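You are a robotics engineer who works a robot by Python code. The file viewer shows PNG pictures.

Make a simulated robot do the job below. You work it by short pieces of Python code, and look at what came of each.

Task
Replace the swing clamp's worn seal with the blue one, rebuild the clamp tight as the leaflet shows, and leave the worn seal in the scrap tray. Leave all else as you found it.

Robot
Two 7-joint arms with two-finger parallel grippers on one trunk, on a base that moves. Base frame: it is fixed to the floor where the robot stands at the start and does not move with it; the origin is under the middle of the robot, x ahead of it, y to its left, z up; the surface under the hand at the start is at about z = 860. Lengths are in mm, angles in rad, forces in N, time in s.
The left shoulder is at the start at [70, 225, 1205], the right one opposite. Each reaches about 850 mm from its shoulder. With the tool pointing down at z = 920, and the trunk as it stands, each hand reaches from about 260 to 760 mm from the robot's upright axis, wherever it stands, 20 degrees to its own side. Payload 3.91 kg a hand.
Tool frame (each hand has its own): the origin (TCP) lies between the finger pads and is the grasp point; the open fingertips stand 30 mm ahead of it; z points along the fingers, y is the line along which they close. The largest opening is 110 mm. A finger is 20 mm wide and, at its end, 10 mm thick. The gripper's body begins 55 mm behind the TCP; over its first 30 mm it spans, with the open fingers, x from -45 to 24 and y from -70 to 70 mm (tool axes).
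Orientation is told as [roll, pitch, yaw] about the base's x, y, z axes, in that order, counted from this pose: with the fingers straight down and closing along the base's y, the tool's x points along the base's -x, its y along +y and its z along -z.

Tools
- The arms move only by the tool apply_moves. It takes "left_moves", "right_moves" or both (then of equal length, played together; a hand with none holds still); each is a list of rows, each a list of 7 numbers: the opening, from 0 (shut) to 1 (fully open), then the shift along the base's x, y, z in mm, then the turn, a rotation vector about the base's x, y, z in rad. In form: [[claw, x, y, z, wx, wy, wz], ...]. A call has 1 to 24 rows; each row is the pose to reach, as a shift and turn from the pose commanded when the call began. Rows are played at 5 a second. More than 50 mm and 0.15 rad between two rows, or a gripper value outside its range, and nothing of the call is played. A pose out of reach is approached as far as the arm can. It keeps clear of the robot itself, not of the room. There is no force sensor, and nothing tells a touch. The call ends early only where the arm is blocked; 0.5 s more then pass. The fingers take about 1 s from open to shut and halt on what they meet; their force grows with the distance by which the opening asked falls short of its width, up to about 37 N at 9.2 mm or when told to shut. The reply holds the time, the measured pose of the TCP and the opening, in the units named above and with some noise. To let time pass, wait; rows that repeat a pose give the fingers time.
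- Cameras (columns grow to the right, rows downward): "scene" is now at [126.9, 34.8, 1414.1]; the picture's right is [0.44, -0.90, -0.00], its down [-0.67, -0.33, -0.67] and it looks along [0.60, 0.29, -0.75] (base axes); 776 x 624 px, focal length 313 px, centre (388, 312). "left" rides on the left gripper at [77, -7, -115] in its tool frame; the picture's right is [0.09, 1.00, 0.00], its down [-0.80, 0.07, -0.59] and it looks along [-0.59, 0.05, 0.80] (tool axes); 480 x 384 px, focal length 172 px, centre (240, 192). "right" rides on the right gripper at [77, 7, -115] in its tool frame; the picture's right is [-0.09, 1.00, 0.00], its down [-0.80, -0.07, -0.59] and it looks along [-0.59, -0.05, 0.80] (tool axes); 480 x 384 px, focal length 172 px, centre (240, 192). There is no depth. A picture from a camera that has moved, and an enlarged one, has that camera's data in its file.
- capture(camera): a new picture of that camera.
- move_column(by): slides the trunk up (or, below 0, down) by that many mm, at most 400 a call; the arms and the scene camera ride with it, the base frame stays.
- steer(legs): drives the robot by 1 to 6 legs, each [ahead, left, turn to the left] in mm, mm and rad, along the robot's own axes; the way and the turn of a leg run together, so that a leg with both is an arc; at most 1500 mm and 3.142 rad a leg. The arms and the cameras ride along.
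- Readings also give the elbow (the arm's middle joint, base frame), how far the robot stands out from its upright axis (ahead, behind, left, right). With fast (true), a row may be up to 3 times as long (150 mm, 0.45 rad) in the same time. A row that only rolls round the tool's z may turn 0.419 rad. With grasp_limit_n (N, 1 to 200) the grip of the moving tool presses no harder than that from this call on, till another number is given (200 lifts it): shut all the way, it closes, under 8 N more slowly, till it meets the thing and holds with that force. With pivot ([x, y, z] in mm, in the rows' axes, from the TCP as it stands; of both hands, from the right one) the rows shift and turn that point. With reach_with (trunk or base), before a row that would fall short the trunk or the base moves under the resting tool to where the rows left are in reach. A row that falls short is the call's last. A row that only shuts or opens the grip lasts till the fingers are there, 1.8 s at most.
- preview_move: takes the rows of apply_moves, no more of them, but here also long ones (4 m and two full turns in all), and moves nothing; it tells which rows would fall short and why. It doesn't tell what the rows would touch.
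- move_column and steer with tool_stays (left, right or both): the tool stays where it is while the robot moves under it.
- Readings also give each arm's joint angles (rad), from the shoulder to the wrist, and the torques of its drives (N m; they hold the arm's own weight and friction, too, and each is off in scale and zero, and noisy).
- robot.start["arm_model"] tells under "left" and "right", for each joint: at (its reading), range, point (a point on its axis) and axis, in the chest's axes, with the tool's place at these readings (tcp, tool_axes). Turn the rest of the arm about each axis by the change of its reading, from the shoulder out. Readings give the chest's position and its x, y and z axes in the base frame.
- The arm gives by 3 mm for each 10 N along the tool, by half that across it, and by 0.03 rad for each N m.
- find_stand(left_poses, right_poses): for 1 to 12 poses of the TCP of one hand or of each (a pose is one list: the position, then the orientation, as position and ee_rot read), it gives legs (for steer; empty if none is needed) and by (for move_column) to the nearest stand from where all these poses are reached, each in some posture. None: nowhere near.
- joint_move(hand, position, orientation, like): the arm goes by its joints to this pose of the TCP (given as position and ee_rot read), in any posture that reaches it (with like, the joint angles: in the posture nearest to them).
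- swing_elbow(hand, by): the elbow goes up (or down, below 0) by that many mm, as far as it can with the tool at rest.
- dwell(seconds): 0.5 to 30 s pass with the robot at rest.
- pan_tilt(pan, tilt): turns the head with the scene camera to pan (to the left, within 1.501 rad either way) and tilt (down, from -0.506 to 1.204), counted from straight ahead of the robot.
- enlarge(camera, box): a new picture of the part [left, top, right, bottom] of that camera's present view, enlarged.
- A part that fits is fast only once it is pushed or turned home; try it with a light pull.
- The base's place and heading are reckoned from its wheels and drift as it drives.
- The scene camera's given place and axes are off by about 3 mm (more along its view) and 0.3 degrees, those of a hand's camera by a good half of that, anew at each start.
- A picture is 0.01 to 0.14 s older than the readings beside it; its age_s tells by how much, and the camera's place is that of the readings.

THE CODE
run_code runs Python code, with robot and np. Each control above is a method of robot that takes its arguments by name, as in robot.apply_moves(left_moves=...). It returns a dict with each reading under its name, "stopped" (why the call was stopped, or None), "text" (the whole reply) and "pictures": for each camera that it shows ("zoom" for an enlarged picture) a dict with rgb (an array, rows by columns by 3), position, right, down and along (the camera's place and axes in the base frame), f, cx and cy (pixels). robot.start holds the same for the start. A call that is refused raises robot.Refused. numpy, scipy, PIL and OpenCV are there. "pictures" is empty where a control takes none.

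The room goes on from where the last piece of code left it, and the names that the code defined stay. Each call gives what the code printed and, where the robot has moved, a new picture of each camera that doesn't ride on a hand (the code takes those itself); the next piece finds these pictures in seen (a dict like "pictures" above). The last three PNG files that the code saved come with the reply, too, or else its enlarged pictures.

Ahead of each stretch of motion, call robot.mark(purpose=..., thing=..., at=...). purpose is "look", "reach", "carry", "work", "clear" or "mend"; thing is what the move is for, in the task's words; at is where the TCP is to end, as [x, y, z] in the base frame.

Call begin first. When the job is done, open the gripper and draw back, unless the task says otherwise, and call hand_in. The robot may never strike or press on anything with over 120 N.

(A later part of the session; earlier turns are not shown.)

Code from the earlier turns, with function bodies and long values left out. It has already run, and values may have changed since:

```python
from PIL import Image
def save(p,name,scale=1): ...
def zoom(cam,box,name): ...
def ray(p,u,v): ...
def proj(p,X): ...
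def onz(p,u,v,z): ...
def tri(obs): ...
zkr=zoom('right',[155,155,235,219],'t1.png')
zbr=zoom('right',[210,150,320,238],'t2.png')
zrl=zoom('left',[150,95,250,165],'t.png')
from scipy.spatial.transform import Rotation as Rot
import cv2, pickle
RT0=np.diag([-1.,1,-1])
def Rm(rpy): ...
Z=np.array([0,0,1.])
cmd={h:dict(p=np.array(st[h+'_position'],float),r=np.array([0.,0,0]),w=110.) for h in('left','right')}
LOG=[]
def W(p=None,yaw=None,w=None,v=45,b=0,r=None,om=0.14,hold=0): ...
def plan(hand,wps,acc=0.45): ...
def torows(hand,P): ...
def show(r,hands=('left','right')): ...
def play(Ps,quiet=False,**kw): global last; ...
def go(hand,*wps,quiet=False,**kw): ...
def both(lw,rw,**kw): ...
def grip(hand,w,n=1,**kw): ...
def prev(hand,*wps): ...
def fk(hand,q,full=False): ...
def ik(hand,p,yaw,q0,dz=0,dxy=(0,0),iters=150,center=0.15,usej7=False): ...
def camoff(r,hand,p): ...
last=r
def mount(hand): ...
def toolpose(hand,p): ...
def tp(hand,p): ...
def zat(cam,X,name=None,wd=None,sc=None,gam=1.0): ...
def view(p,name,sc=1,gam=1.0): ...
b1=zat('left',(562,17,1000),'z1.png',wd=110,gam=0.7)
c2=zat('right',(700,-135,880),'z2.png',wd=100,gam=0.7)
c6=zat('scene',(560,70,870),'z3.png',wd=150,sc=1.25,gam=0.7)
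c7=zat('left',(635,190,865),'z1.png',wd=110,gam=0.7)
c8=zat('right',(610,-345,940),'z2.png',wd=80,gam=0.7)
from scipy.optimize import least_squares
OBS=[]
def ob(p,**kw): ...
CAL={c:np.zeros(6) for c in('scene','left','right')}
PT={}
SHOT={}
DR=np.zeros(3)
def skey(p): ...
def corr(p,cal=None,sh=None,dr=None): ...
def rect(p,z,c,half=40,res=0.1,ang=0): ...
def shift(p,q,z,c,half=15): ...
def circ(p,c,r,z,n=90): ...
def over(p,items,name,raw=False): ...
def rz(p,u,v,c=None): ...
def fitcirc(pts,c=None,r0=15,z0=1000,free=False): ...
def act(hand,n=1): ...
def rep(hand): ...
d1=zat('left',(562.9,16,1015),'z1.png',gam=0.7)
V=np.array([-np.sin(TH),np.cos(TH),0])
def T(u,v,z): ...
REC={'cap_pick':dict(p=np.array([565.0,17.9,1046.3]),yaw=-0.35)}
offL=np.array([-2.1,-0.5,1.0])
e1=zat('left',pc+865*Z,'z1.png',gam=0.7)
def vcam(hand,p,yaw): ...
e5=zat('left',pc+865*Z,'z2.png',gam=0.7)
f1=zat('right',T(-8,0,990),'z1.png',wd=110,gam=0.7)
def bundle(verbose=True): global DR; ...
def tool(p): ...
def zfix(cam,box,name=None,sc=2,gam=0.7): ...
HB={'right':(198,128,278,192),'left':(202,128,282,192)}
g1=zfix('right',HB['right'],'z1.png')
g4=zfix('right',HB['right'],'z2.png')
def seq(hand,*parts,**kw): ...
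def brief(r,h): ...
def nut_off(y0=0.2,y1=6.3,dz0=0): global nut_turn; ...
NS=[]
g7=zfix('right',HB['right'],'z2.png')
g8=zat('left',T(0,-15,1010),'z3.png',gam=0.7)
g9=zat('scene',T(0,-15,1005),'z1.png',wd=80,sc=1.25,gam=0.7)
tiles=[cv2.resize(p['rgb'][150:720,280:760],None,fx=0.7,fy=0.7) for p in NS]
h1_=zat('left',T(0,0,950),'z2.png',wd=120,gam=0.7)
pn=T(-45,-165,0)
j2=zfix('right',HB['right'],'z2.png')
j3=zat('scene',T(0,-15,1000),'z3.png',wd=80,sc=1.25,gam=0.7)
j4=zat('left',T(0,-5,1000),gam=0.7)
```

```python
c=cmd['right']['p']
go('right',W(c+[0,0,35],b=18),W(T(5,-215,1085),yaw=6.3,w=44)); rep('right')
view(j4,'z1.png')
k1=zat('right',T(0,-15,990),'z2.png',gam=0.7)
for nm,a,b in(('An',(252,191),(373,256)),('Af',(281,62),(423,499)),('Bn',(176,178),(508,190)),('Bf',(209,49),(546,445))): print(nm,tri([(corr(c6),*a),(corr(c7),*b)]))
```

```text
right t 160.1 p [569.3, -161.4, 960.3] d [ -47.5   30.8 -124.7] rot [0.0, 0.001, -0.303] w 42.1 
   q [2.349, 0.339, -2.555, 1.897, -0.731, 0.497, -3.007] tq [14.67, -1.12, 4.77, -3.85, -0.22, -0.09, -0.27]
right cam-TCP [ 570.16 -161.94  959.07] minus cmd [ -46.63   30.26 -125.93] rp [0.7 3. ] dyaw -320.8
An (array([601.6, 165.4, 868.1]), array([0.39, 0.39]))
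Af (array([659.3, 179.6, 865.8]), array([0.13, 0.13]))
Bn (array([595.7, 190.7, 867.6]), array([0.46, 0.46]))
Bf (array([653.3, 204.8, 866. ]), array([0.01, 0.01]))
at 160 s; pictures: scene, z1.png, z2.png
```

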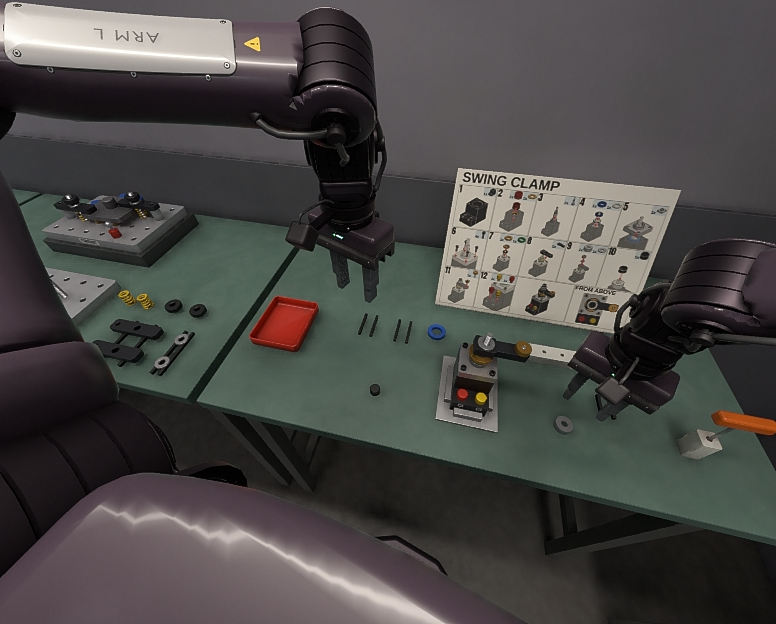

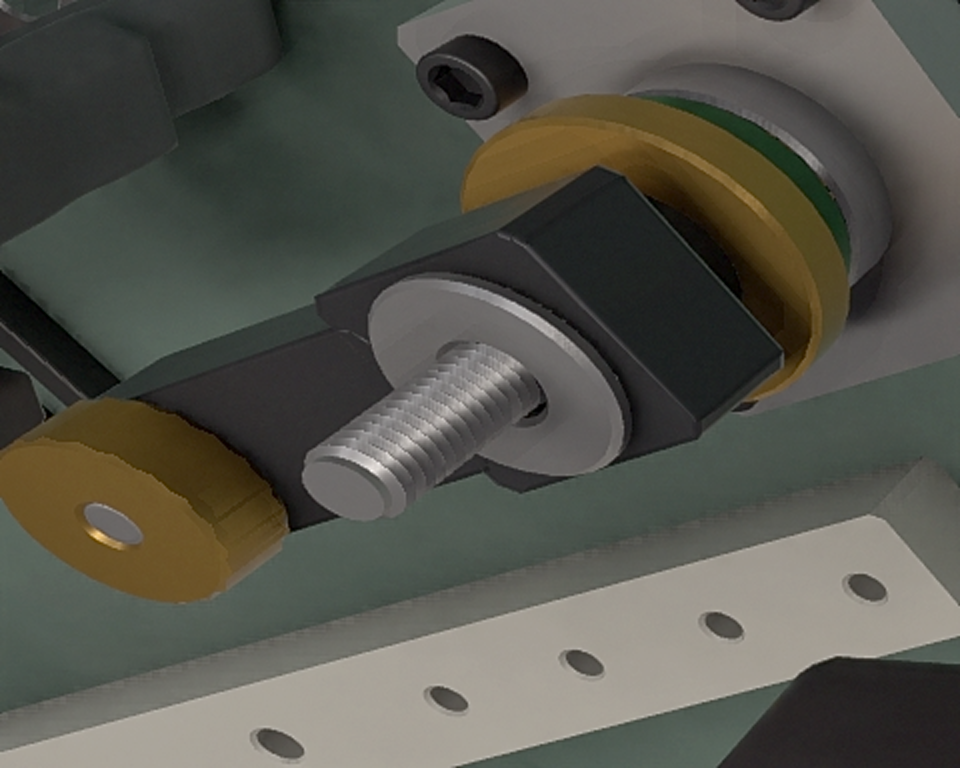

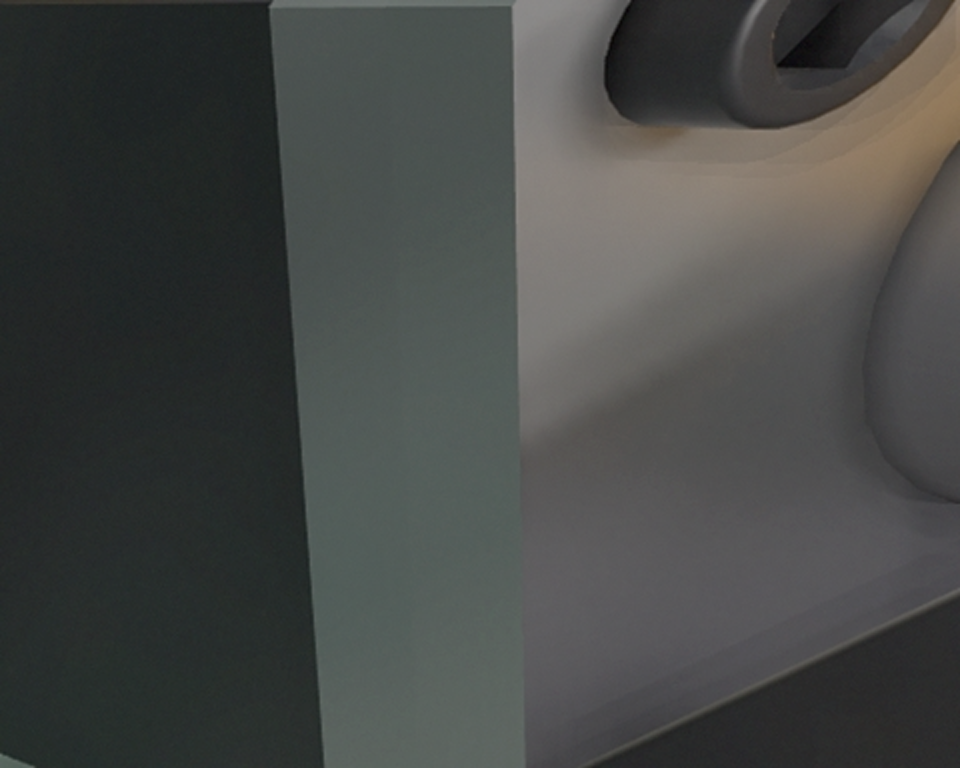

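```python
print(last['text']); print(last.keys())
sv=dict(cmd['right']); cmd['right']=dict(p=c.copy(),r=np.array([0,0,5.9]),w=42.)
P=plan('right',[W(c+[0,0,35],b=18),W(T(5,-215,1085),yaw=6.3,w=44)]); print(P); cmd['right']=sv
```

```text
t: 160.1
left_position: [523.7, 228.4, 1090.4]
left_ee_rot: [-0.002, -0.001, -0.149]
left_gripper_width: 44.4
left_joint angles: [2.527, 0.822, -2.241, 2.011, -1.403, 0.579, 2.445]
left_joint torques: [10.98, -4.92, 6.4, -5.03, 0.13, -0.01, -0.03]
left_elbow: [300.6, 423.1, 1377.4]
right_position: [569.3, -161.4, 960.3]
right_ee_rot: [0.0, 0.001, -0.303]
right_gripper_width: 42.1
right_joint angles: [2.349, 0.339, -2.555, 1.897, -0.731, 0.497, -3.007]
right_joint torques: [14.67, -1.12, 4.77, -3.85, -0.22, -0.09, -0.27]
right_elbow: [382.2, -325.4, 1394.5]
right hand out of reach, approached as far as the arm can: row 3 (row 3: joint 3, 7 at its end (1 is at the shoulder); short by 11.0 mm and 0.035 rad)
right joints allow a turn about the tool's z of: [6.283, 0.0]
trunk travel left (down, up): [-700.0, 240.0]
robot x, y, heading: [96.0, -11.6, -0.001]
stands out: [522.0, 265.0, 514.0, 386.0]
chest position: [99.3, -8.3, 1204.4]
chest axes: [[1.0, -0.0005, -0.0037], [0.0005, 1.0, -0.001], [0.0037, 0.001, 1.0]]
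head pan, tilt: [0.454, 0.838]
dict_keys(['stopped', 'text', 't', 'left_position', 'left_ee_rot', 'left_gripper_width', 'left_joint angles', 'left_joint torques', 'left_elbow', 'right_position', 'right_ee_rot', 'right_gripper_width', 'right_joint angles', 'right_joint torques', 'right_elbow', 'right hand out of reach, approached as far as the arm can', "right joints allow a turn about the tool's z of", 'trunk travel left (down, up)', 'robot x, y, heading', 'stands out', 'chest position', 'chest axes', 'head pan, tilt', 'pictures'])
[[ 556.7  -154.91  900.99    0.      0.      5.9    42.  ]
 [ 559.05 -156.37  929.84    0.      0.      5.92   42.08]
 [ 573.17 -165.13  969.79    0.      0.      6.01   42.55]
 [ 588.39 -174.58 1010.01    0.      0.      6.11   43.05]
 [ 603.37 -183.88 1049.58    0.      0.      6.21   43.55]
 [ 613.43 -190.12 1076.14    0.      0.      6.28   43.89]
 [ 616.78 -192.2  1085.      0.      0.      6.3    44.  ]]
at 160 s; pictures: none, as the robot has not moved
```

```python
print(robot.preview_move(right_moves=[[0.39,0,0,0,0,0,0]])['text'])
print(robot.preview_move(right_moves=[[0.39,0,0,0,0,0,0.03]])['text'])
print(robot.preview_move(right_moves=[[0.39,0,0,0,0,0,0.1]])['text'])
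def play(Ps,quiet=False,check=True,**kw):
    global last
    n=max(len(P) for P in Ps.values())
    Ps={h:np.vstack([P]+[P[-1:]]*(n-len(P))) for h,P in Ps.items()}
    for i in range(0,n,24):
        a={h+'_moves':torows(h,P[i:i+24]) for h,P in Ps.items()}
        if check and n>1:
            pv=robot.preview_move(**a)
            if 'every row is in reach' not in pv['text']: print(pv['text']); raise RuntimeError('preview')
        r=robot.apply_moves(**a,**kw); last=r
        for h,P in Ps.items():
            s=P[i:i+24][-1]; cmd[h]=dict(p=s[:3].copy(),r=s[3:6].copy(),w=s[6])
        LOG.append(({h:dict(cmd[h]) for h in cmd},{k:v for k,v in r.items() if k!='pictures'}))
        if r['stopped'] or 'out of reach' in r['text']:
            print(r['text']); show(r,Ps.keys()); raise RuntimeError('stopped')
    if not quiet: show(r,Ps.keys())
    return r
```

```text
every row is in reach
every row is in reach
right hand would fall short: row 1 (row 1: joint 3, 7 at its end (1 is at the shoulder); short by 1.0 mm and 0.105 rad; another posture of the arm reaches the last pose; with reach_with the robot looks for a place from which the rows are in reach)
at 160 s; pictures: scene
```

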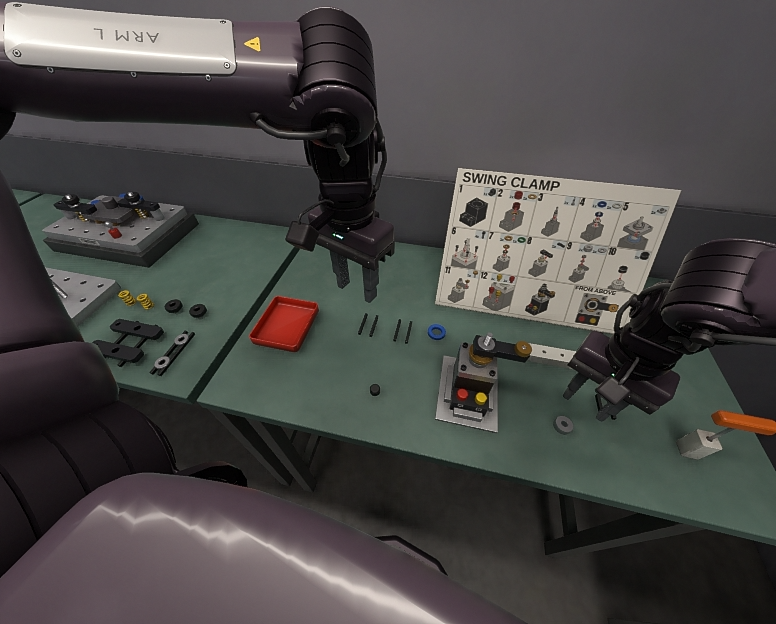

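```python
cmd['right']=dict(p=np.array([569.5,-161.7,959.8]),r=np.array([0,0,5.98]),w=42.)
go('right',W(T(0,-220,1085),yaw=3.35,w=50,om=0.36),fast=True); rep('right')
k1=zat('right',T(0,-15,990),'z2.png',gam=0.7)
robot.mark(purpose='reach',thing='washer under the nut',at=T(0,0,1028).tolist())
go('left',W(np.array([564.1,15.4,1062])-offL,yaw=-1.34,w=37)); rep('left')
k2=zat('left',T(0,0,990),'z1.png',wd=100,gam=0.7)
k3=zat('scene',T(0,-5,1005),'z3.png',wd=90,sc=1.25,gam=0.7)
```

```text
right t 162.7 p [612.9, -199.1, 1084.5] d [-0.2 -0.9 -0.5] rot [-0.001, -0.003, -2.935] w 50.2 
   q [2.334, 0.515, -2.22, 1.625, -1.323, 0.634, -0.806] tq [15.49, -1.88, 6.64, -3.58, -0.11, -0.22, -0.28]
right cam-TCP [ 613.31 -199.14 1086.07] minus cmd [ 0.25 -0.93  1.07] rp [ 0.9 -2.2] dyaw -2.0
left t 166.0 p [564.4, 16.6, 1062.2] d [-1.8  0.7  1.2] rot [-0.003, -0.003, -1.338] w 37.5 
   q [2.328, 0.19, -2.128, 1.702, -1.082, 0.682, 1.709] tq [14.4, 3.2, 5.58, -5.58, 0.13, -0.09, 0.05]
left cam-TCP [ 565.22   16.44 1060.83] minus cmd [-0.98  0.54 -0.17] rp [-3.3 -2. ] dyaw 2.7
at 166 s; pictures: scene, z2.png, z1.png, z3.png
```

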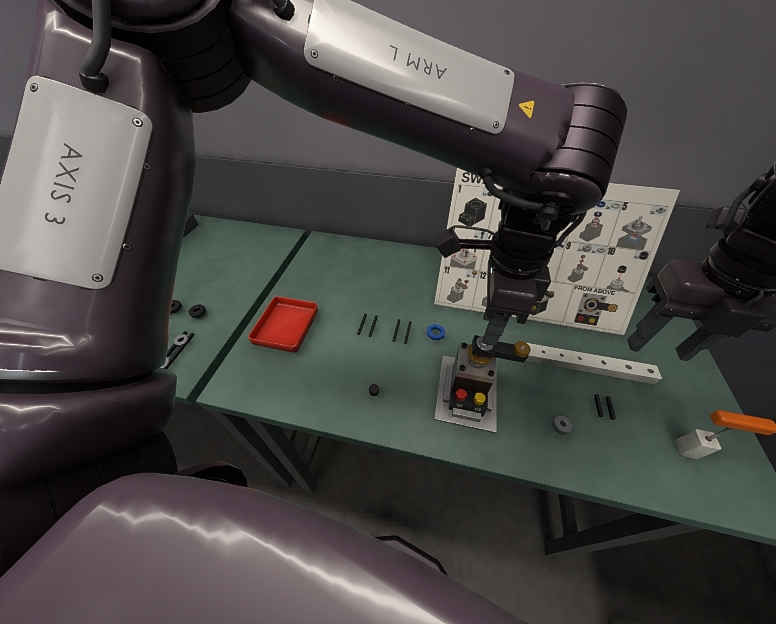

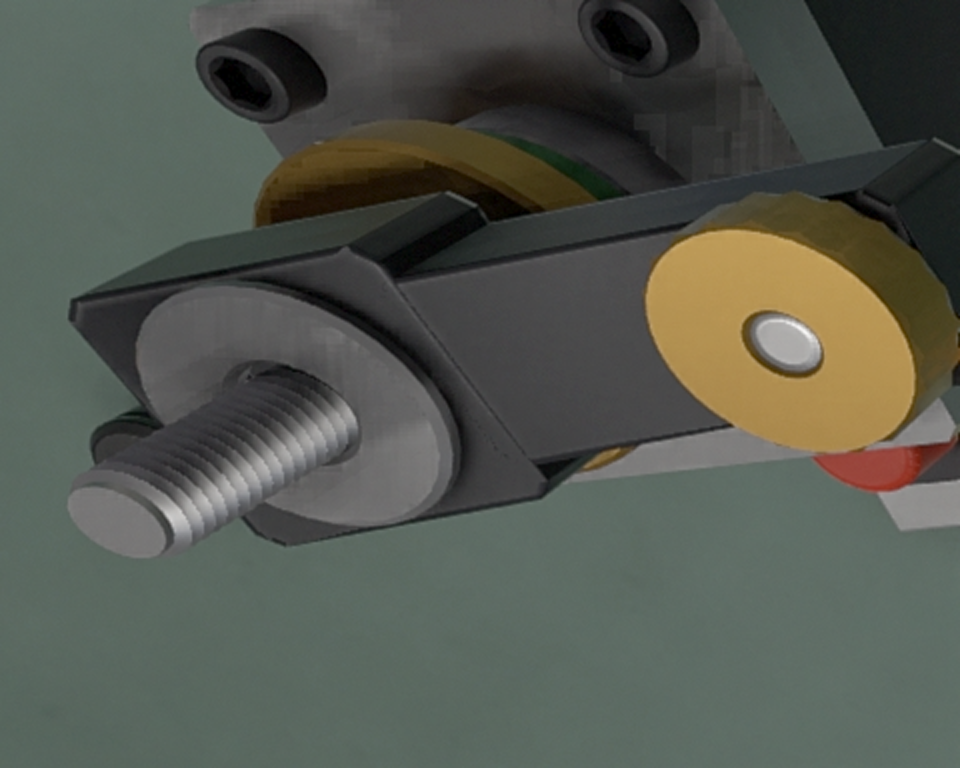

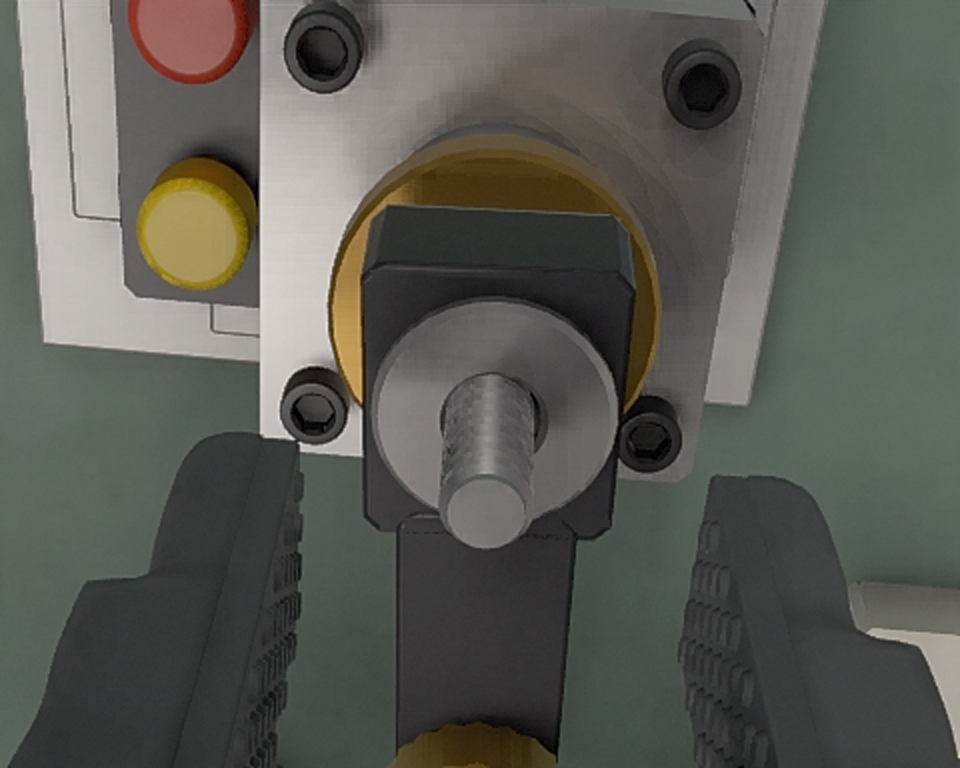

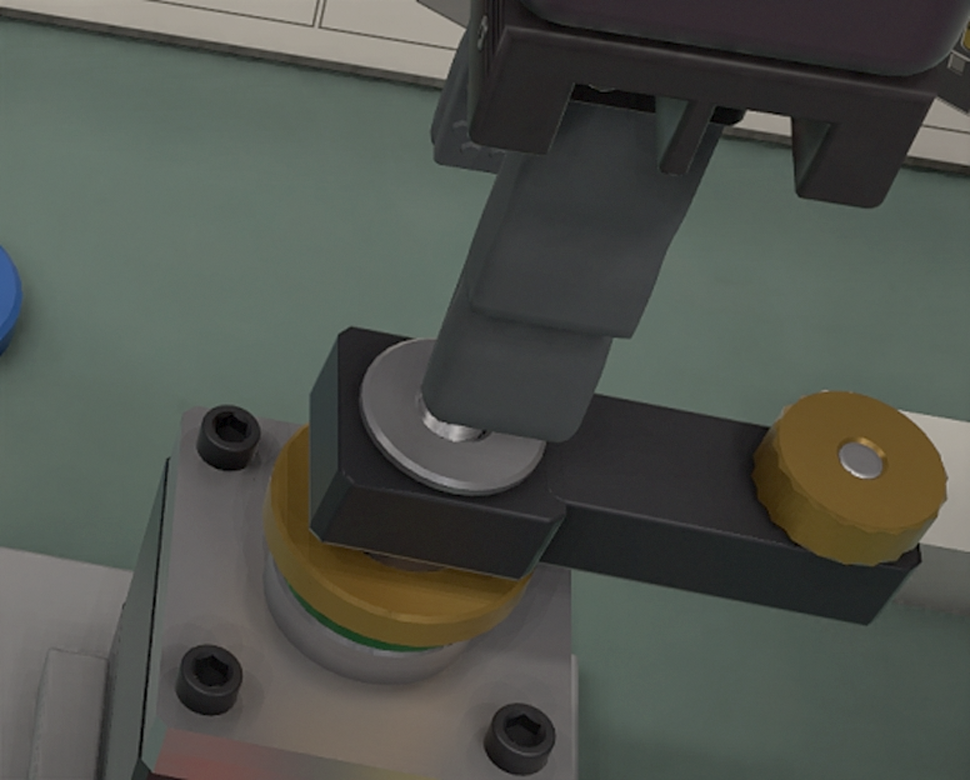

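```python
ob(k1,scrFL=(243,83),scrFR=(625,34),stud2=(117,521),knob2=(785,343))
ob(k2,scrNL=(323,53),scrFL=(702,90),scrNR=(313,411),scrFR=(650,439),stud2=(486,513),yel=(194,232),plateNR=(44,342))
ob(k3,scrFL=(231,431),scrNL=(211,673),scrNR=(521,731),knob2=(861,461))
ob(j3,scrFL=(135,401),scrNL=(114,673),scrNR=(464,739),stud2=(429,281),knob2=(845,436))
ob(j4,scrNR=(455,86),stud2=(345,489),knob2=(113,525),h1=(865,588),h2=(722,626),h3=(582,663),h4=(446,699),h5=(279,744))
ob(g4,scrNR=(172,196),scrFL=(851,269))
ob(h1_,scrNL=(483,254),scrNR=(279,320),scrFL=(645,463),h1=(552,655),h2=(457,680),h3=(363,705),h4=(273,730))
bundle()
print('washer top',fitcirc([(k2,372,410),(k2,617,420),(k2,495,304),(j3,284,365),(j3,400,467),(j3,490,400),(j4,369,320),(j4,440,280),(j4,622,420),(j4,570,474),(k1,137,350),(k1,230,286),(k1,452,450),(k1,375,525)],c=np.array([564.1,15.4]),free=True))
HC={'NL':[(j3,270,461),(j4,499,233),(k2,364,276)],'FL':[(j3,258,294),(j4,698,420),(k2,634,291),(k1,70,304)],'FR':[(j3,489,328),(j4,523,491),(k2,611,528),(k1,347,249)],'NR':[(j3,497,500),(j4,316,298),(k2,365,517),(k1,544,497)]}
for k,o in HC.items(): print(k,tri([(corr(p),u,v) for p,u,v in o]))
print('left tool',tool(k2)[0],Rot.from_matrix(tool(k2)[1]@RT0).as_euler('xyz')*1000,cmd['left'])
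```

```text
cost 95.7 n 263
scene [1.87 0.41 3.41] [ 3.5  -0.72 -4.65] sd [0.84 0.96 1.21] [1.32 1.4  1.21]
left [0.82 0.81 1.57] [-4.35 -0.22 -0.63] sd [0.54 0.75 1.03] [1.19 1.13 1.21]
right [-0.68 -0.06 -1.1 ] [-1.31  0.2  -1.44] sd [0.51 0.72 1.02] [1.28 1.29 1.2 ]
cap [ 565.21   15.85 1027.38]; h1 [687.57 -67.   879.99]; h2 [ 695.58 -100.92  879.99]; h3 [ 703.47 -134.89  880.01]; h4 [ 711.51 -169.04  879.99]; h5 [ 721.74 -212.62  879.98]; h6 [ 732.15 -256.59  879.99]; h7 [ 740.92 -295.2   879.99]; keyhole [ 611.33 -352.16  909.59]; knob [ 578.78  -40.5  1005.62]; knob2 [ 581.76  -42.   1002.4 ]; plateFL [606.28  82.49 864.79]; plateNL [470.78  51.08 864.74]; plateNR [495.97 -55.33 864.79]; red [514.79  21.82 909.74]; scrFL [582.93  45.81 955.19]; scrFR [593.94  -0.86 955.18]; scrNL [536.32  34.85 955.21]; scrNR [547.22 -11.74 955.26]; seal [659.1  117.82 867.53]; stud [ 565.33   15.65 1022.58]; stud2 [ 565.28   14.07 1022.67]; yel [522.16  -9.05 909.43]; 
rms mm 0.16318081348662608 [('plateNR', 'right', [0.3, 1.1]), ('plateFL', 'left', [0.7, -0.0]), ('plateNL', 'scene', [-0.0, -0.5])]
axis [565.1   17.01 955.21] angle 0.23087108190310687
washer top (array([ 13.83, 999.63, 566.03,  14.15]), np.float64(0.8))
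NL (array([547.5,  24.9, 998.4]), array([0.09, 0.08, 0.06]))
FL (array([574.9,  33.4, 997.9]), array([0.73, 0.88, 1.32, 0.4 ]))
FR (array([584.1,   4.1, 996.2]), array([0.07, 0.31, 0.23, 0.22]))
NR (array([555.7,  -4. , 996.1]), array([0.6 , 0.12, 0.16, 0.46]))
left tool [ 565.23   16.38 1060.99] [   -2.84    -2.31 -1337.61] {'p': array([ 566.2,   15.9, 1061. ]), 'r': array([ 0.  ,  0.  , -1.34]), 'w': np.float64(37.0)}
at 166 s; pictures: none, as the robot has not moved
```

```python
def tcam(p):
    hand=p['cam']; t,M=mount(hand); cal=CAL[hand]
    C=M@Rot.from_rotvec(cal[3:]).as_matrix(); q=dict(p); q.update(position=t+M@cal[:3],right=C[:,0],down=C[:,1],along=C[:,2]); return q
def fitf(obs):
    def f(x): return np.concatenate([(proj(tcam(p),[x[0],s*(w/2+x[1])+x[3],x[2]])-[u,v])/p['f']*150 for p,w,s,u,v in obs])
    s=least_squares(f,[10,0,30,0]); return s.x,np.abs(s.fun).max()
print(fitf([(zrl,110,-1,134,295),(e1,18.8,-1,353,283),(e1,18.8,1,627,310),(k2,37.5,-1,297,441),(k2,37.5,1,712,477),(b1,40.3,-1,266,427),(b1,40.3,1,671,461),(d1,34.1,-1,260,240),(d1,34.1,1,738,282),(e5,32.1,-1,277,255),(e5,32.1,1,724,293)]))
print(fitf([(zkr,109.9,-1,302/2,87/2),(zbr,109.9,1,799/2,22/2),(c2,109.9,1,840,140),(c8,109.9,-1,686,687),(g1,28.6,-1,303,369),(g1,28.6,1,702,337),(g7,9.2,-1,432,360),(g7,9.2,1,571,348),(j2,42.1,-1,217,377),(j2,42.1,1,789,329),(f1,45.9,-1,261,546),(f1,45.9,1,715,510)]))
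k4=zat('right',T(0,0,1025),'z2.png',gam=0.7)
```

```text
(array([ 8.24,  0.92, 29.02,  0.75]), np.float64(0.23150378182712722))
(array([ 9.42,  0.88, 29.35, -0.1 ]), np.float64(0.17848815352751143))
at 166 s; pictures: z2.png
```

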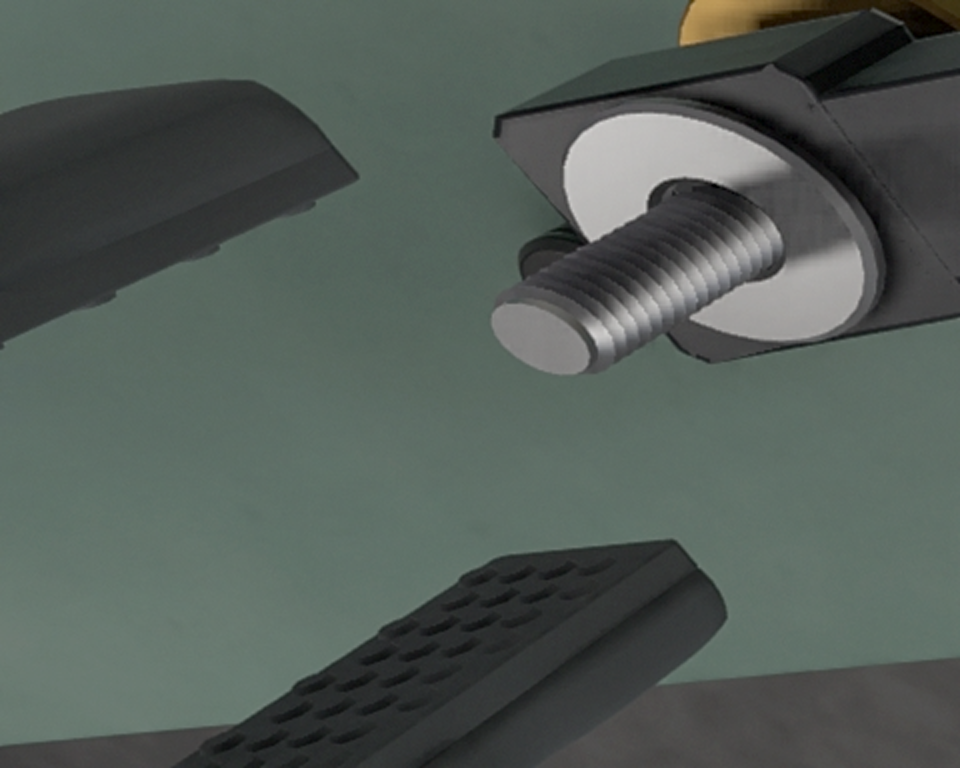

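```python
FOBS=[(zrl,110,-1,134,295),(e1,18.8,-1,353,283),(e1,18.8,1,627,310),(k2,37.5,-1,297,441),(k2,37.5,1,712,477),(b1,40.3,-1,266,427),(b1,40.3,1,671,461),(d1,34.1,-1,260,240),(d1,34.1,1,738,282),(e5,32.1,-1,277,255),(e5,32.1,1,724,293),
(zkr,109.9,-1,302/2,87/2),(zbr,109.9,1,799/2,22/2),(c2,109.9,1,840,140),(c8,109.9,-1,686,687),(g1,28.6,-1,303,369),(g1,28.6,1,702,337),(g7,9.2,-1,432,360),(g7,9.2,1,571,348),(j2,42.1,-1,217,377),(j2,42.1,1,789,329),(f1,45.9,-1,261,546),(f1,45.9,1,715,510)]
FIN=np.array([9,0.9,29.5])
BSRC='''
def bundle(verbose=True):
    global DR,FIN
    names=sorted({o[0] for o in OBS}); shots=sorted({skey(o[1]) for o in OBS}); cams=['scene','left','right']
    rp={}
    for o in OBS: rp.setdefault(skey(o[1]),o[1])
    for k in names:
        if k not in PT:
            oo=[(corr(p),u,v) for n,p,u,v in OBS if n==k]
            PT[k]=tri(oo)[0] if len({skey(p) for n,p,u,v in OBS if n==k})>1 else onz(*oo[0],900)
    x0=np.r_[np.concatenate([CAL[c] for c in cams]),DR,np.concatenate([SHOT.get(s,np.zeros(6)) for s in shots]),np.concatenate([PT[k] for k in names]),FIN]
    si=np.array([shots.index(skey(o[1])) for o in OBS]); ni=np.array([names.index(o[0]) for o in OBS])
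    uv=np.array([[(u-p['cx'])/p['f'],(v-p['cy'])/p['f']] for _,p,u,v in OBS]); sg=np.array([1.3/p['f'] for _,p,u,v in OBS])
    ssig=np.array([[0.4]*3+[0.0005]*3 if s[0]=='scene' else [0.7]*3+[0.0012]*3 for s in shots])
    P0=np.array([rp[s]['position'] for s in shots]); C0=np.array([np.array([rp[s][k] for k in('right','down','along')]).T for s in shots]); u_,s_,vt=np.linalg.svd(C0); C0=u_@vt
    ci=np.array([cams.index(s[0]) for s in shots]); e0=np.array([rp[s].get('ep',1)==0 for s in shots])
    fi=np.array([cams.index(o[0]['cam']) for o in FOBS]); fuv=np.array([[(u-p['cx'])/p['f'],(v-p['cy'])/p['f']] for p,w,s,u,v in FOBS]); fw=np.array([o[1] for o in FOBS]); fs=np.array([o[2] for o in FOBS])
    ft=np.array([mount(o[0]['cam'])[0] for o in FOBS]); fM=np.array([mount(o[0]['cam'])[1] for o in FOBS])
    def f(x,raw=False):
        cal=x[:18].reshape(3,6); dr=x[18:21]; sh=x[21:21+6*len(shots)].reshape(-1,6); P=x[21+6*len(shots):-3].reshape(-1,3); fin=x[-3:]
        pos=P0+np.einsum('nij,nj->ni',C0,cal[ci,:3])+sh[:,:3]; C=Rot.from_rotvec(sh[:,3:]).as_matrix()@C0@Rot.from_rotvec(cal[ci,3:]).as_matrix()
        Rz=Rm([0,0,dr[2]]); pos[e0]=pos[e0]@Rz.T+[dr[0],dr[1],0]; C[e0]=Rz@C[e0]
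        d=np.einsum('nji,nj->ni',C[si],P[ni]-pos[si]); e=d[:,:2]/d[:,2:]-uv
        if raw: return e*d[:,2:]
        R=[(e/sg[:,None]).ravel(),cal[0]/np.r_[[2,2,4],[0.004]*3],(cal[1:]/np.r_[[1.2,1.2,2],[0.0025]*3]).ravel(),dr/[2,2,0.003],(sh/ssig).ravel()]
        X=np.c_[np.full(len(fw),fin[0]),fs*(fw/2+fin[1]),np.full(len(fw),fin[2])]
        d=np.einsum('nji,nj->ni',fM@Rot.from_rotvec(cal[fi,3:]).as_matrix(),X-ft-np.einsum('nij,nj->ni',fM,cal[fi,:3]))
        R.append(((d[:,:2]/d[:,2:]-fuv)*150/0.25).ravel()); R.append((fin-[9,0.9,29.7])/[1,1,0.4])
        g=dict(zip(names,P)); s=[g['scr'+k] for k in('NL','NR','FR','FL')]; c=np.mean(s,0)
        for i in range(4): R.append((np.cross(Z,s[i]-c)-(s[(i+1)%4]-c))/0.15)
        hs=[g[k] for k in names if k[0]=='h' and k[1].isdigit()]; R.append(np.array([q[2]-hs[0][2] for q in hs[1:]])/0.1)
        R.append(np.array([g['plateNL'][2]-g['plateNR'][2],g['plateFL'][2]-g['plateNR'][2]])/0.2)
        return np.concatenate(R)
    s=least_squares(f,x0,loss='soft_l1',f_scale=2,x_scale='jac'); x=s.x
    for i,c in enumerate(cams): CAL[c]=x[6*i:6*i+6]
    DR=x[18:21]; FIN=x[-3:]
    for i,k in enumerate(shots): SHOT[k]=x[21+6*i:27+6*i]
    for k,P in zip(names,x[21+6*len(shots):-3].reshape(-1,3)): PT[k]=P
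    sd=np.sqrt(np.diag(np.linalg.pinv(s.jac.T@s.jac)))
    print('cost',round(s.cost,1),'n',len(s.fun)-len(x),'finger',FIN)
    for i,c in enumerate(cams): print(c,CAL[c][:3],CAL[c][3:]*1000,'sd',sd[6*i:6*i+3],sd[6*i+3:6*i+6]*1000)
    if verbose:
        for k in names: print(k,PT[k],end='; ')
        e=f(x,True); print(); print('rms mm',np.sqrt((e**2).mean()), [(o[0],o[1]['cam'],ee.round(1).tolist()) for o,ee in zip(OBS,e) if np.abs(ee).max()>0.5])
    print('axis',np.mean([PT['scr'+k] for k in('NL','NR','FR','FL')],0),'angle',np.arctan2(*(PT['scrFL']-PT['scrNL'])[1::-1]))
'''
exec(BSRC); bundle()
wc=fitcirc([(k2,372,410),(k2,617,420),(k2,495,304),(j3,284,365),(j3,400,467),(j3,490,400),(j4,369,320),(j4,440,280),(j4,622,420),(j4,570,474),(k1,137,350),(k1,230,286),(k1,452,450),(k1,375,525)],c=np.array([564.1,15.4]),free=True); print(wc)
hub=np.array([tri([(corr(p),u,v) for p,u,v in o])[0] for o in HC.values()]); print(hub,hub.mean(0))
offL=tool(k2)[0]-cmd['left']['p']; print('offL',offL)
n=Z*np.cos(0.065)-V*np.sin(0.065)
tip=np.r_[wc[0][2:4]+0.15*V[:2],hub.mean(0)[2]+0.5]
tgt=tip+29.8*n; print(tgt)
go('left',W(tgt-offL+[0,0,8],r=[0,0.065,-1.34],w=35,v=25,b=4),W(tgt-offL,v=6)); rep('left')
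m1=zfix('left',HB['left'],'z1.png')
m2=zat('right',T(0,0,1003),'z2.png',gam=0.7)
m3=zat('scene',T(0,-5,1000),'z3.png',wd=70,sc=1.25,gam=0.7)
```

```text
cost 69.9 n 305 finger [ 8.88  0.92 29.66]
scene [3.04 0.83 3.34] [ 3.28 -2.92 -4.68] sd [0.76 0.81 0.92] [1.34 1.38 1.07]
left [-0.04  0.11  1.5 ] [-3.13  1.16 -1.39] sd [0.19 0.46 0.62] [1.25 1.08 1.03]
right [-0.76  0.44 -0.54] [ 0.54  1.62 -1.87] sd [0.23 0.46 0.53] [1.31 1.24 0.98]
cap [ 564.8    15.6  1027.09]; h1 [686.94 -66.8  879.67]; h2 [ 694.96 -100.64  879.68]; h3 [ 702.87 -134.54  879.69]; h4 [ 710.94 -168.61  879.67]; h5 [ 721.18 -212.09  879.65]; h6 [ 731.56 -255.92  879.67]; h7 [ 740.29 -294.43  879.67]; keyhole [ 611.41 -351.91  908.78]; knob [ 578.38  -40.58 1005.34]; knob2 [ 581.23  -41.99 1002.21]; plateFL [605.49  82.51 864.83]; plateNL [470.16  50.95 864.81]; plateNR [495.5  -55.32 864.83]; red [514.24  21.72 909.75]; scrFL [582.32  45.74 955.05]; scrFR [593.41  -0.83 955.  ]; scrNL [535.78  34.72 955.09]; scrNR [546.71 -11.78 955.15]; seal [658.29 117.92 867.28]; stud [ 565.01   15.35 1022.29]; stud2 [ 564.71   13.96 1022.51]; yel [521.65  -9.1  909.39]; 
rms mm 0.16232060019389016 [('plateNR', 'right', [0.4, 1.1]), ('plateFL', 'left', [0.8, -0.0])]
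axis [564.55  16.96 955.07] angle 0.23248883810019924
(array([ 13.81, 999.48, 565.46,  14.05]), np.float64(0.81))
[[546.9  24.7 998.3]
 [574.3  33.3 997.8]
 [583.5   4.  996. ]
 [555.2  -4.1 996. ]] [564.97  14.47 997.02]
offL [-0.67 -0.18  0.22]
[ 565.87   12.31 1027.26]
left t 167.3 p [563.9, 14.5, 1027.6] d [-2.6  2.   0.6] rot [0.0, 0.066, -1.337] w 35.2 
   q [2.265, 0.115, -2.155, 1.67, -1.093, 0.648, 1.717] tq [15.21, 3.62, 5.56, -5.73, -0.05, 0.0, 0.0]
left cam-TCP [ 564.5    14.62 1026.85] minus cmd [-2.04  2.12 -0.2 ] rp [-1.4 66.5] dyaw 3.1
at 167 s; pictures: scene, z1.png, z2.png, z3.png
```

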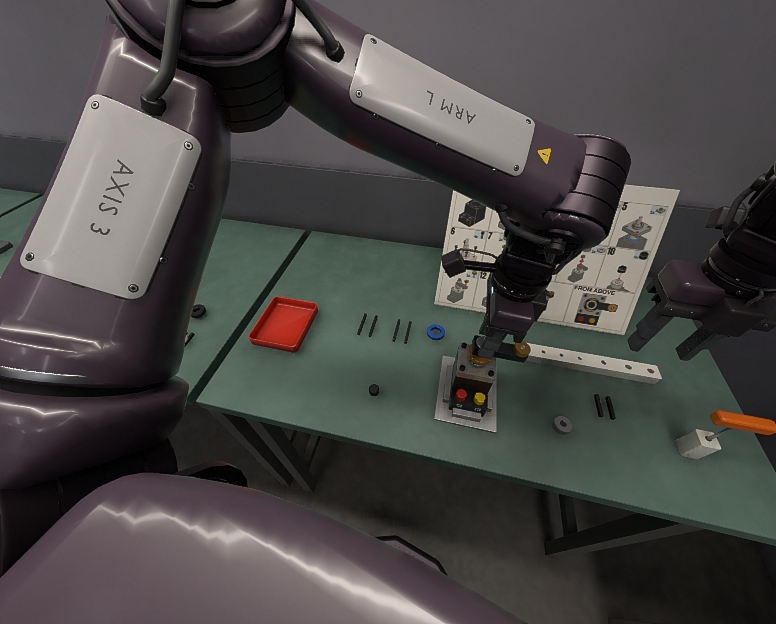

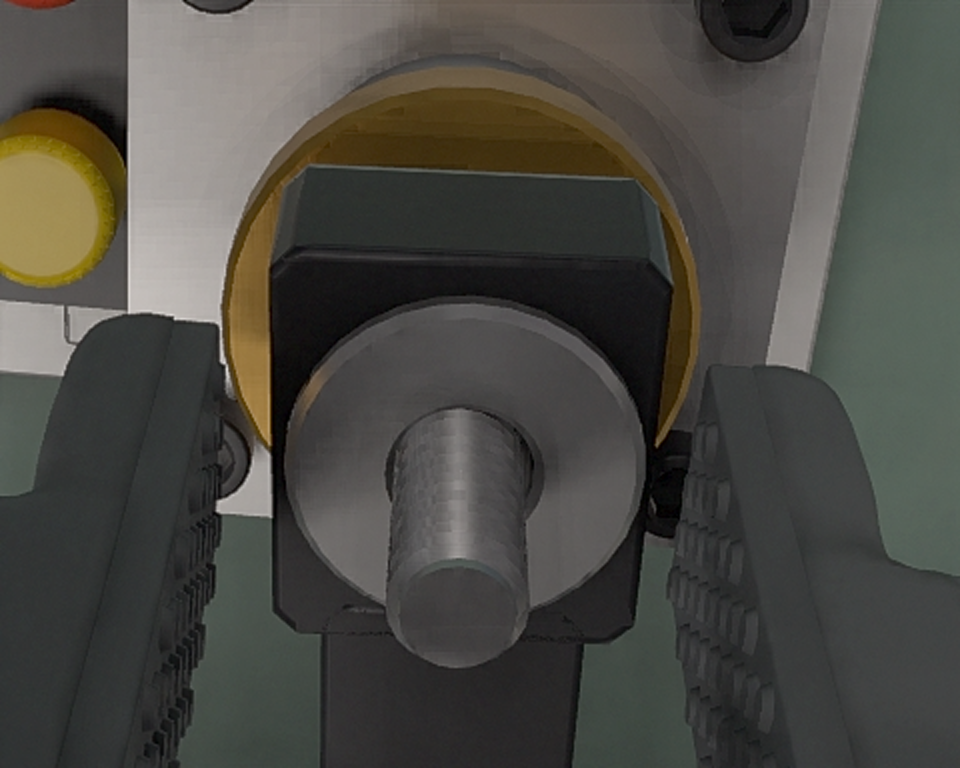

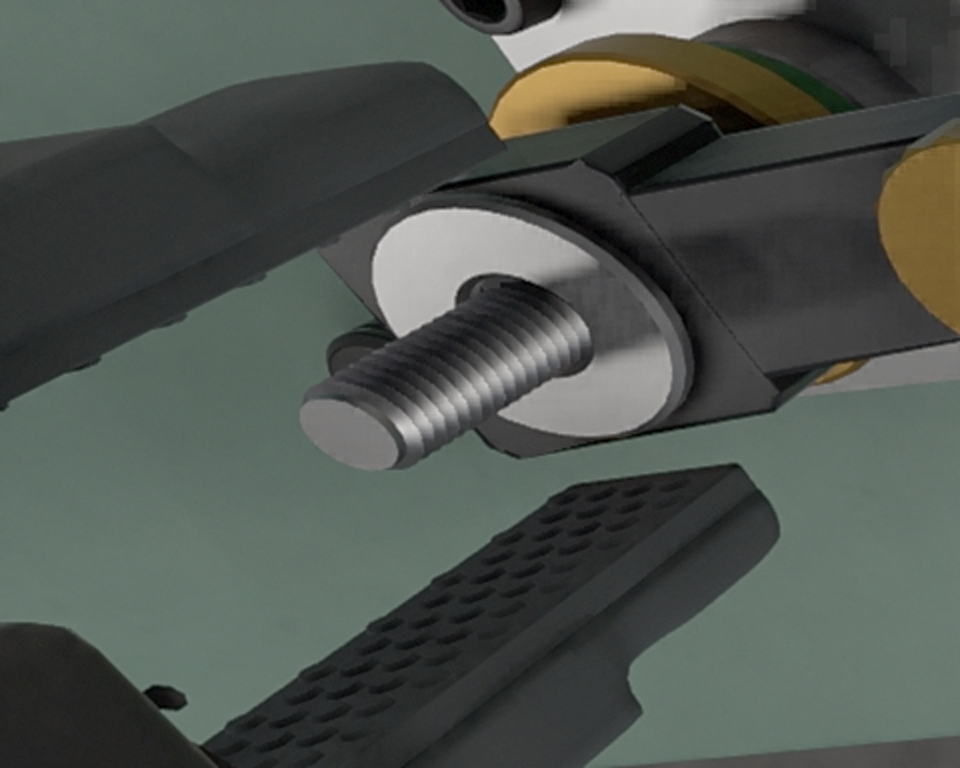

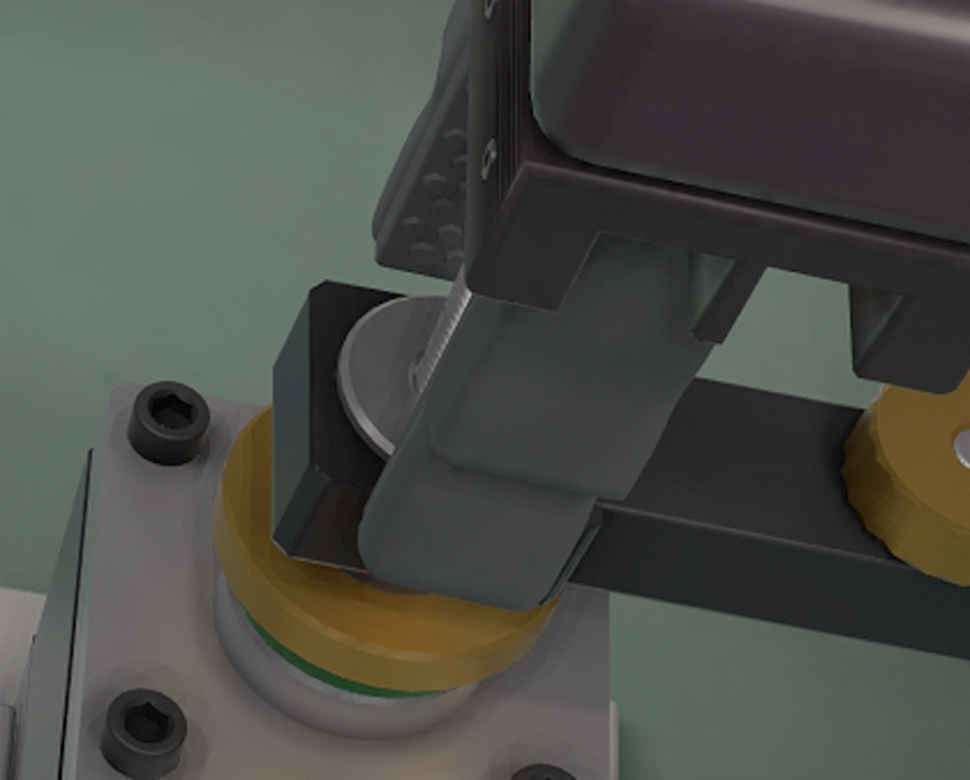

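```python
def resect(p,obs,sp=1.0,sr=0.0015,verbose=True):
    """obs: list of (X,u,v); sets SHOT for this picture's pose"""
    X=np.array([o[0] for o in obs],float); uv=np.array([o[1:] for o in obs],float)
    def f(x): return np.r_[((proj(corr(p,sh=x),X)-uv)/1.3).ravel(),x[:3]/sp,x[3:]/sr]
    s=least_squares(f,np.zeros(6),x_scale=[1,1,1,.002,.002,.002]); SHOT[skey(p)]=s.x
    if verbose: print('resect',p['cam'],s.x[:3],s.x[3:]*1000,'res px',(np.abs(s.fun[:-6]).max()*1.3).round(1))
hubP=dict(zip(HC,hub))
resect(m1,[(hubP['NL'],273,268),(hubP['FL'],671,287),(hubP['FR'],633,627),(hubP['NR'],274,614),(PT['stud2'],457,617),(PT['yel'],38,213)])
resect(m2,[(hubP['FR'],578,161),(hubP['NR'],776,408),(PT['stud2'],351,435)])
resect(m3,[(PT['scrFL'],172,412),(PT['scrNL'],146,723),(hubP['FL'],310,292)])
P,R=tool(m1); print('tool',P,Rot.from_matrix(R@RT0).as_euler('xyz'))
print('hub corners in tool',[(R.T@(x-P)).round(2).tolist() for x in hub],'washer',R.T@(np.r_[wc[0][2:4],wc[0][1]]-P))
a=tri([(corr(m1),708,368),(corr(m3),378,264)]); b=tri([(corr(m1),218,324),(corr(m2),572,485)])
print(a,R.T@(a[0]-P),b,R.T@(b[0]-P))
```

```text
resect left [ 0.06 -1.7  -0.  ] [0.64 1.16 4.17] res px 9.2
resect right [-1.07  0.68  0.94] [ 0.3   1.97 -0.97] res px 3.3
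resect scene [-0.35 -0.43  1.2 ] [ 0.77  0.55 -0.56] res px 3.8
tool [ 564.69   13.09 1026.78] [-0.    0.07 -1.33]
hub corners in tool [[13.53, -14.48, 29.49], [15.39, 14.18, 30.05], [-15.31, 16.21, 29.78], [-16.5, -13.2, 29.77]] washer [-1.08  1.04 27.28]
(array([580.1,  27.8, 999.1]), array([0.49, 0.49])) [ 8.78 18.51 28.29] (array([544.1,  19.7, 998.7]), array([0.09, 0.09])) [  9.37 -18.38  28.82]
at 167 s; pictures: none, as the robot has not moved
```

```python
r=grip('left',0)
m4=zfix('left',HB['left'],'z1.png')
REC['washer_pick']=dict(p=cmd['left']['p'].copy(),r=cmd['left']['r'].copy())
if r['left_gripper_width']<28.5 and r['left_gripper_width']>24:
    robot.mark(purpose='carry',thing='washer',at=[627,185,897])
    go('left',W(cmd['left']['p']+8*(Z-0.035*V),v=6))
m5=zfix('left',HB['left'],'z2.png')
m6=zat('right',T(0,0,1003),'z3.png',gam=0.7)
```

```text
left t 168.1 p [566.0, 12.4, 1027.7] d [-0.5 -0.1  0.7] rot [-0.002, 0.066, -1.337] w 26.7 
   q [2.264, 0.112, -2.157, 1.665, -1.094, 0.649, 1.716] tq [14.87, 3.2, 5.54, -5.66, -0.12, -0.08, 0.02]
left t 168.8 p [564.7, 12.2, 1036.8] d [-1.9 -0.   1.8] rot [-0.003, 0.067, -1.338] w 26.7 
   q [2.279, 0.115, -2.149, 1.665, -1.105, 0.663, 1.709] tq [15.02, 3.35, 5.44, -5.99, -0.17, 0.06, -0.03]
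at 169 s; pictures: scene, z1.png, z2.png, z3.png
```

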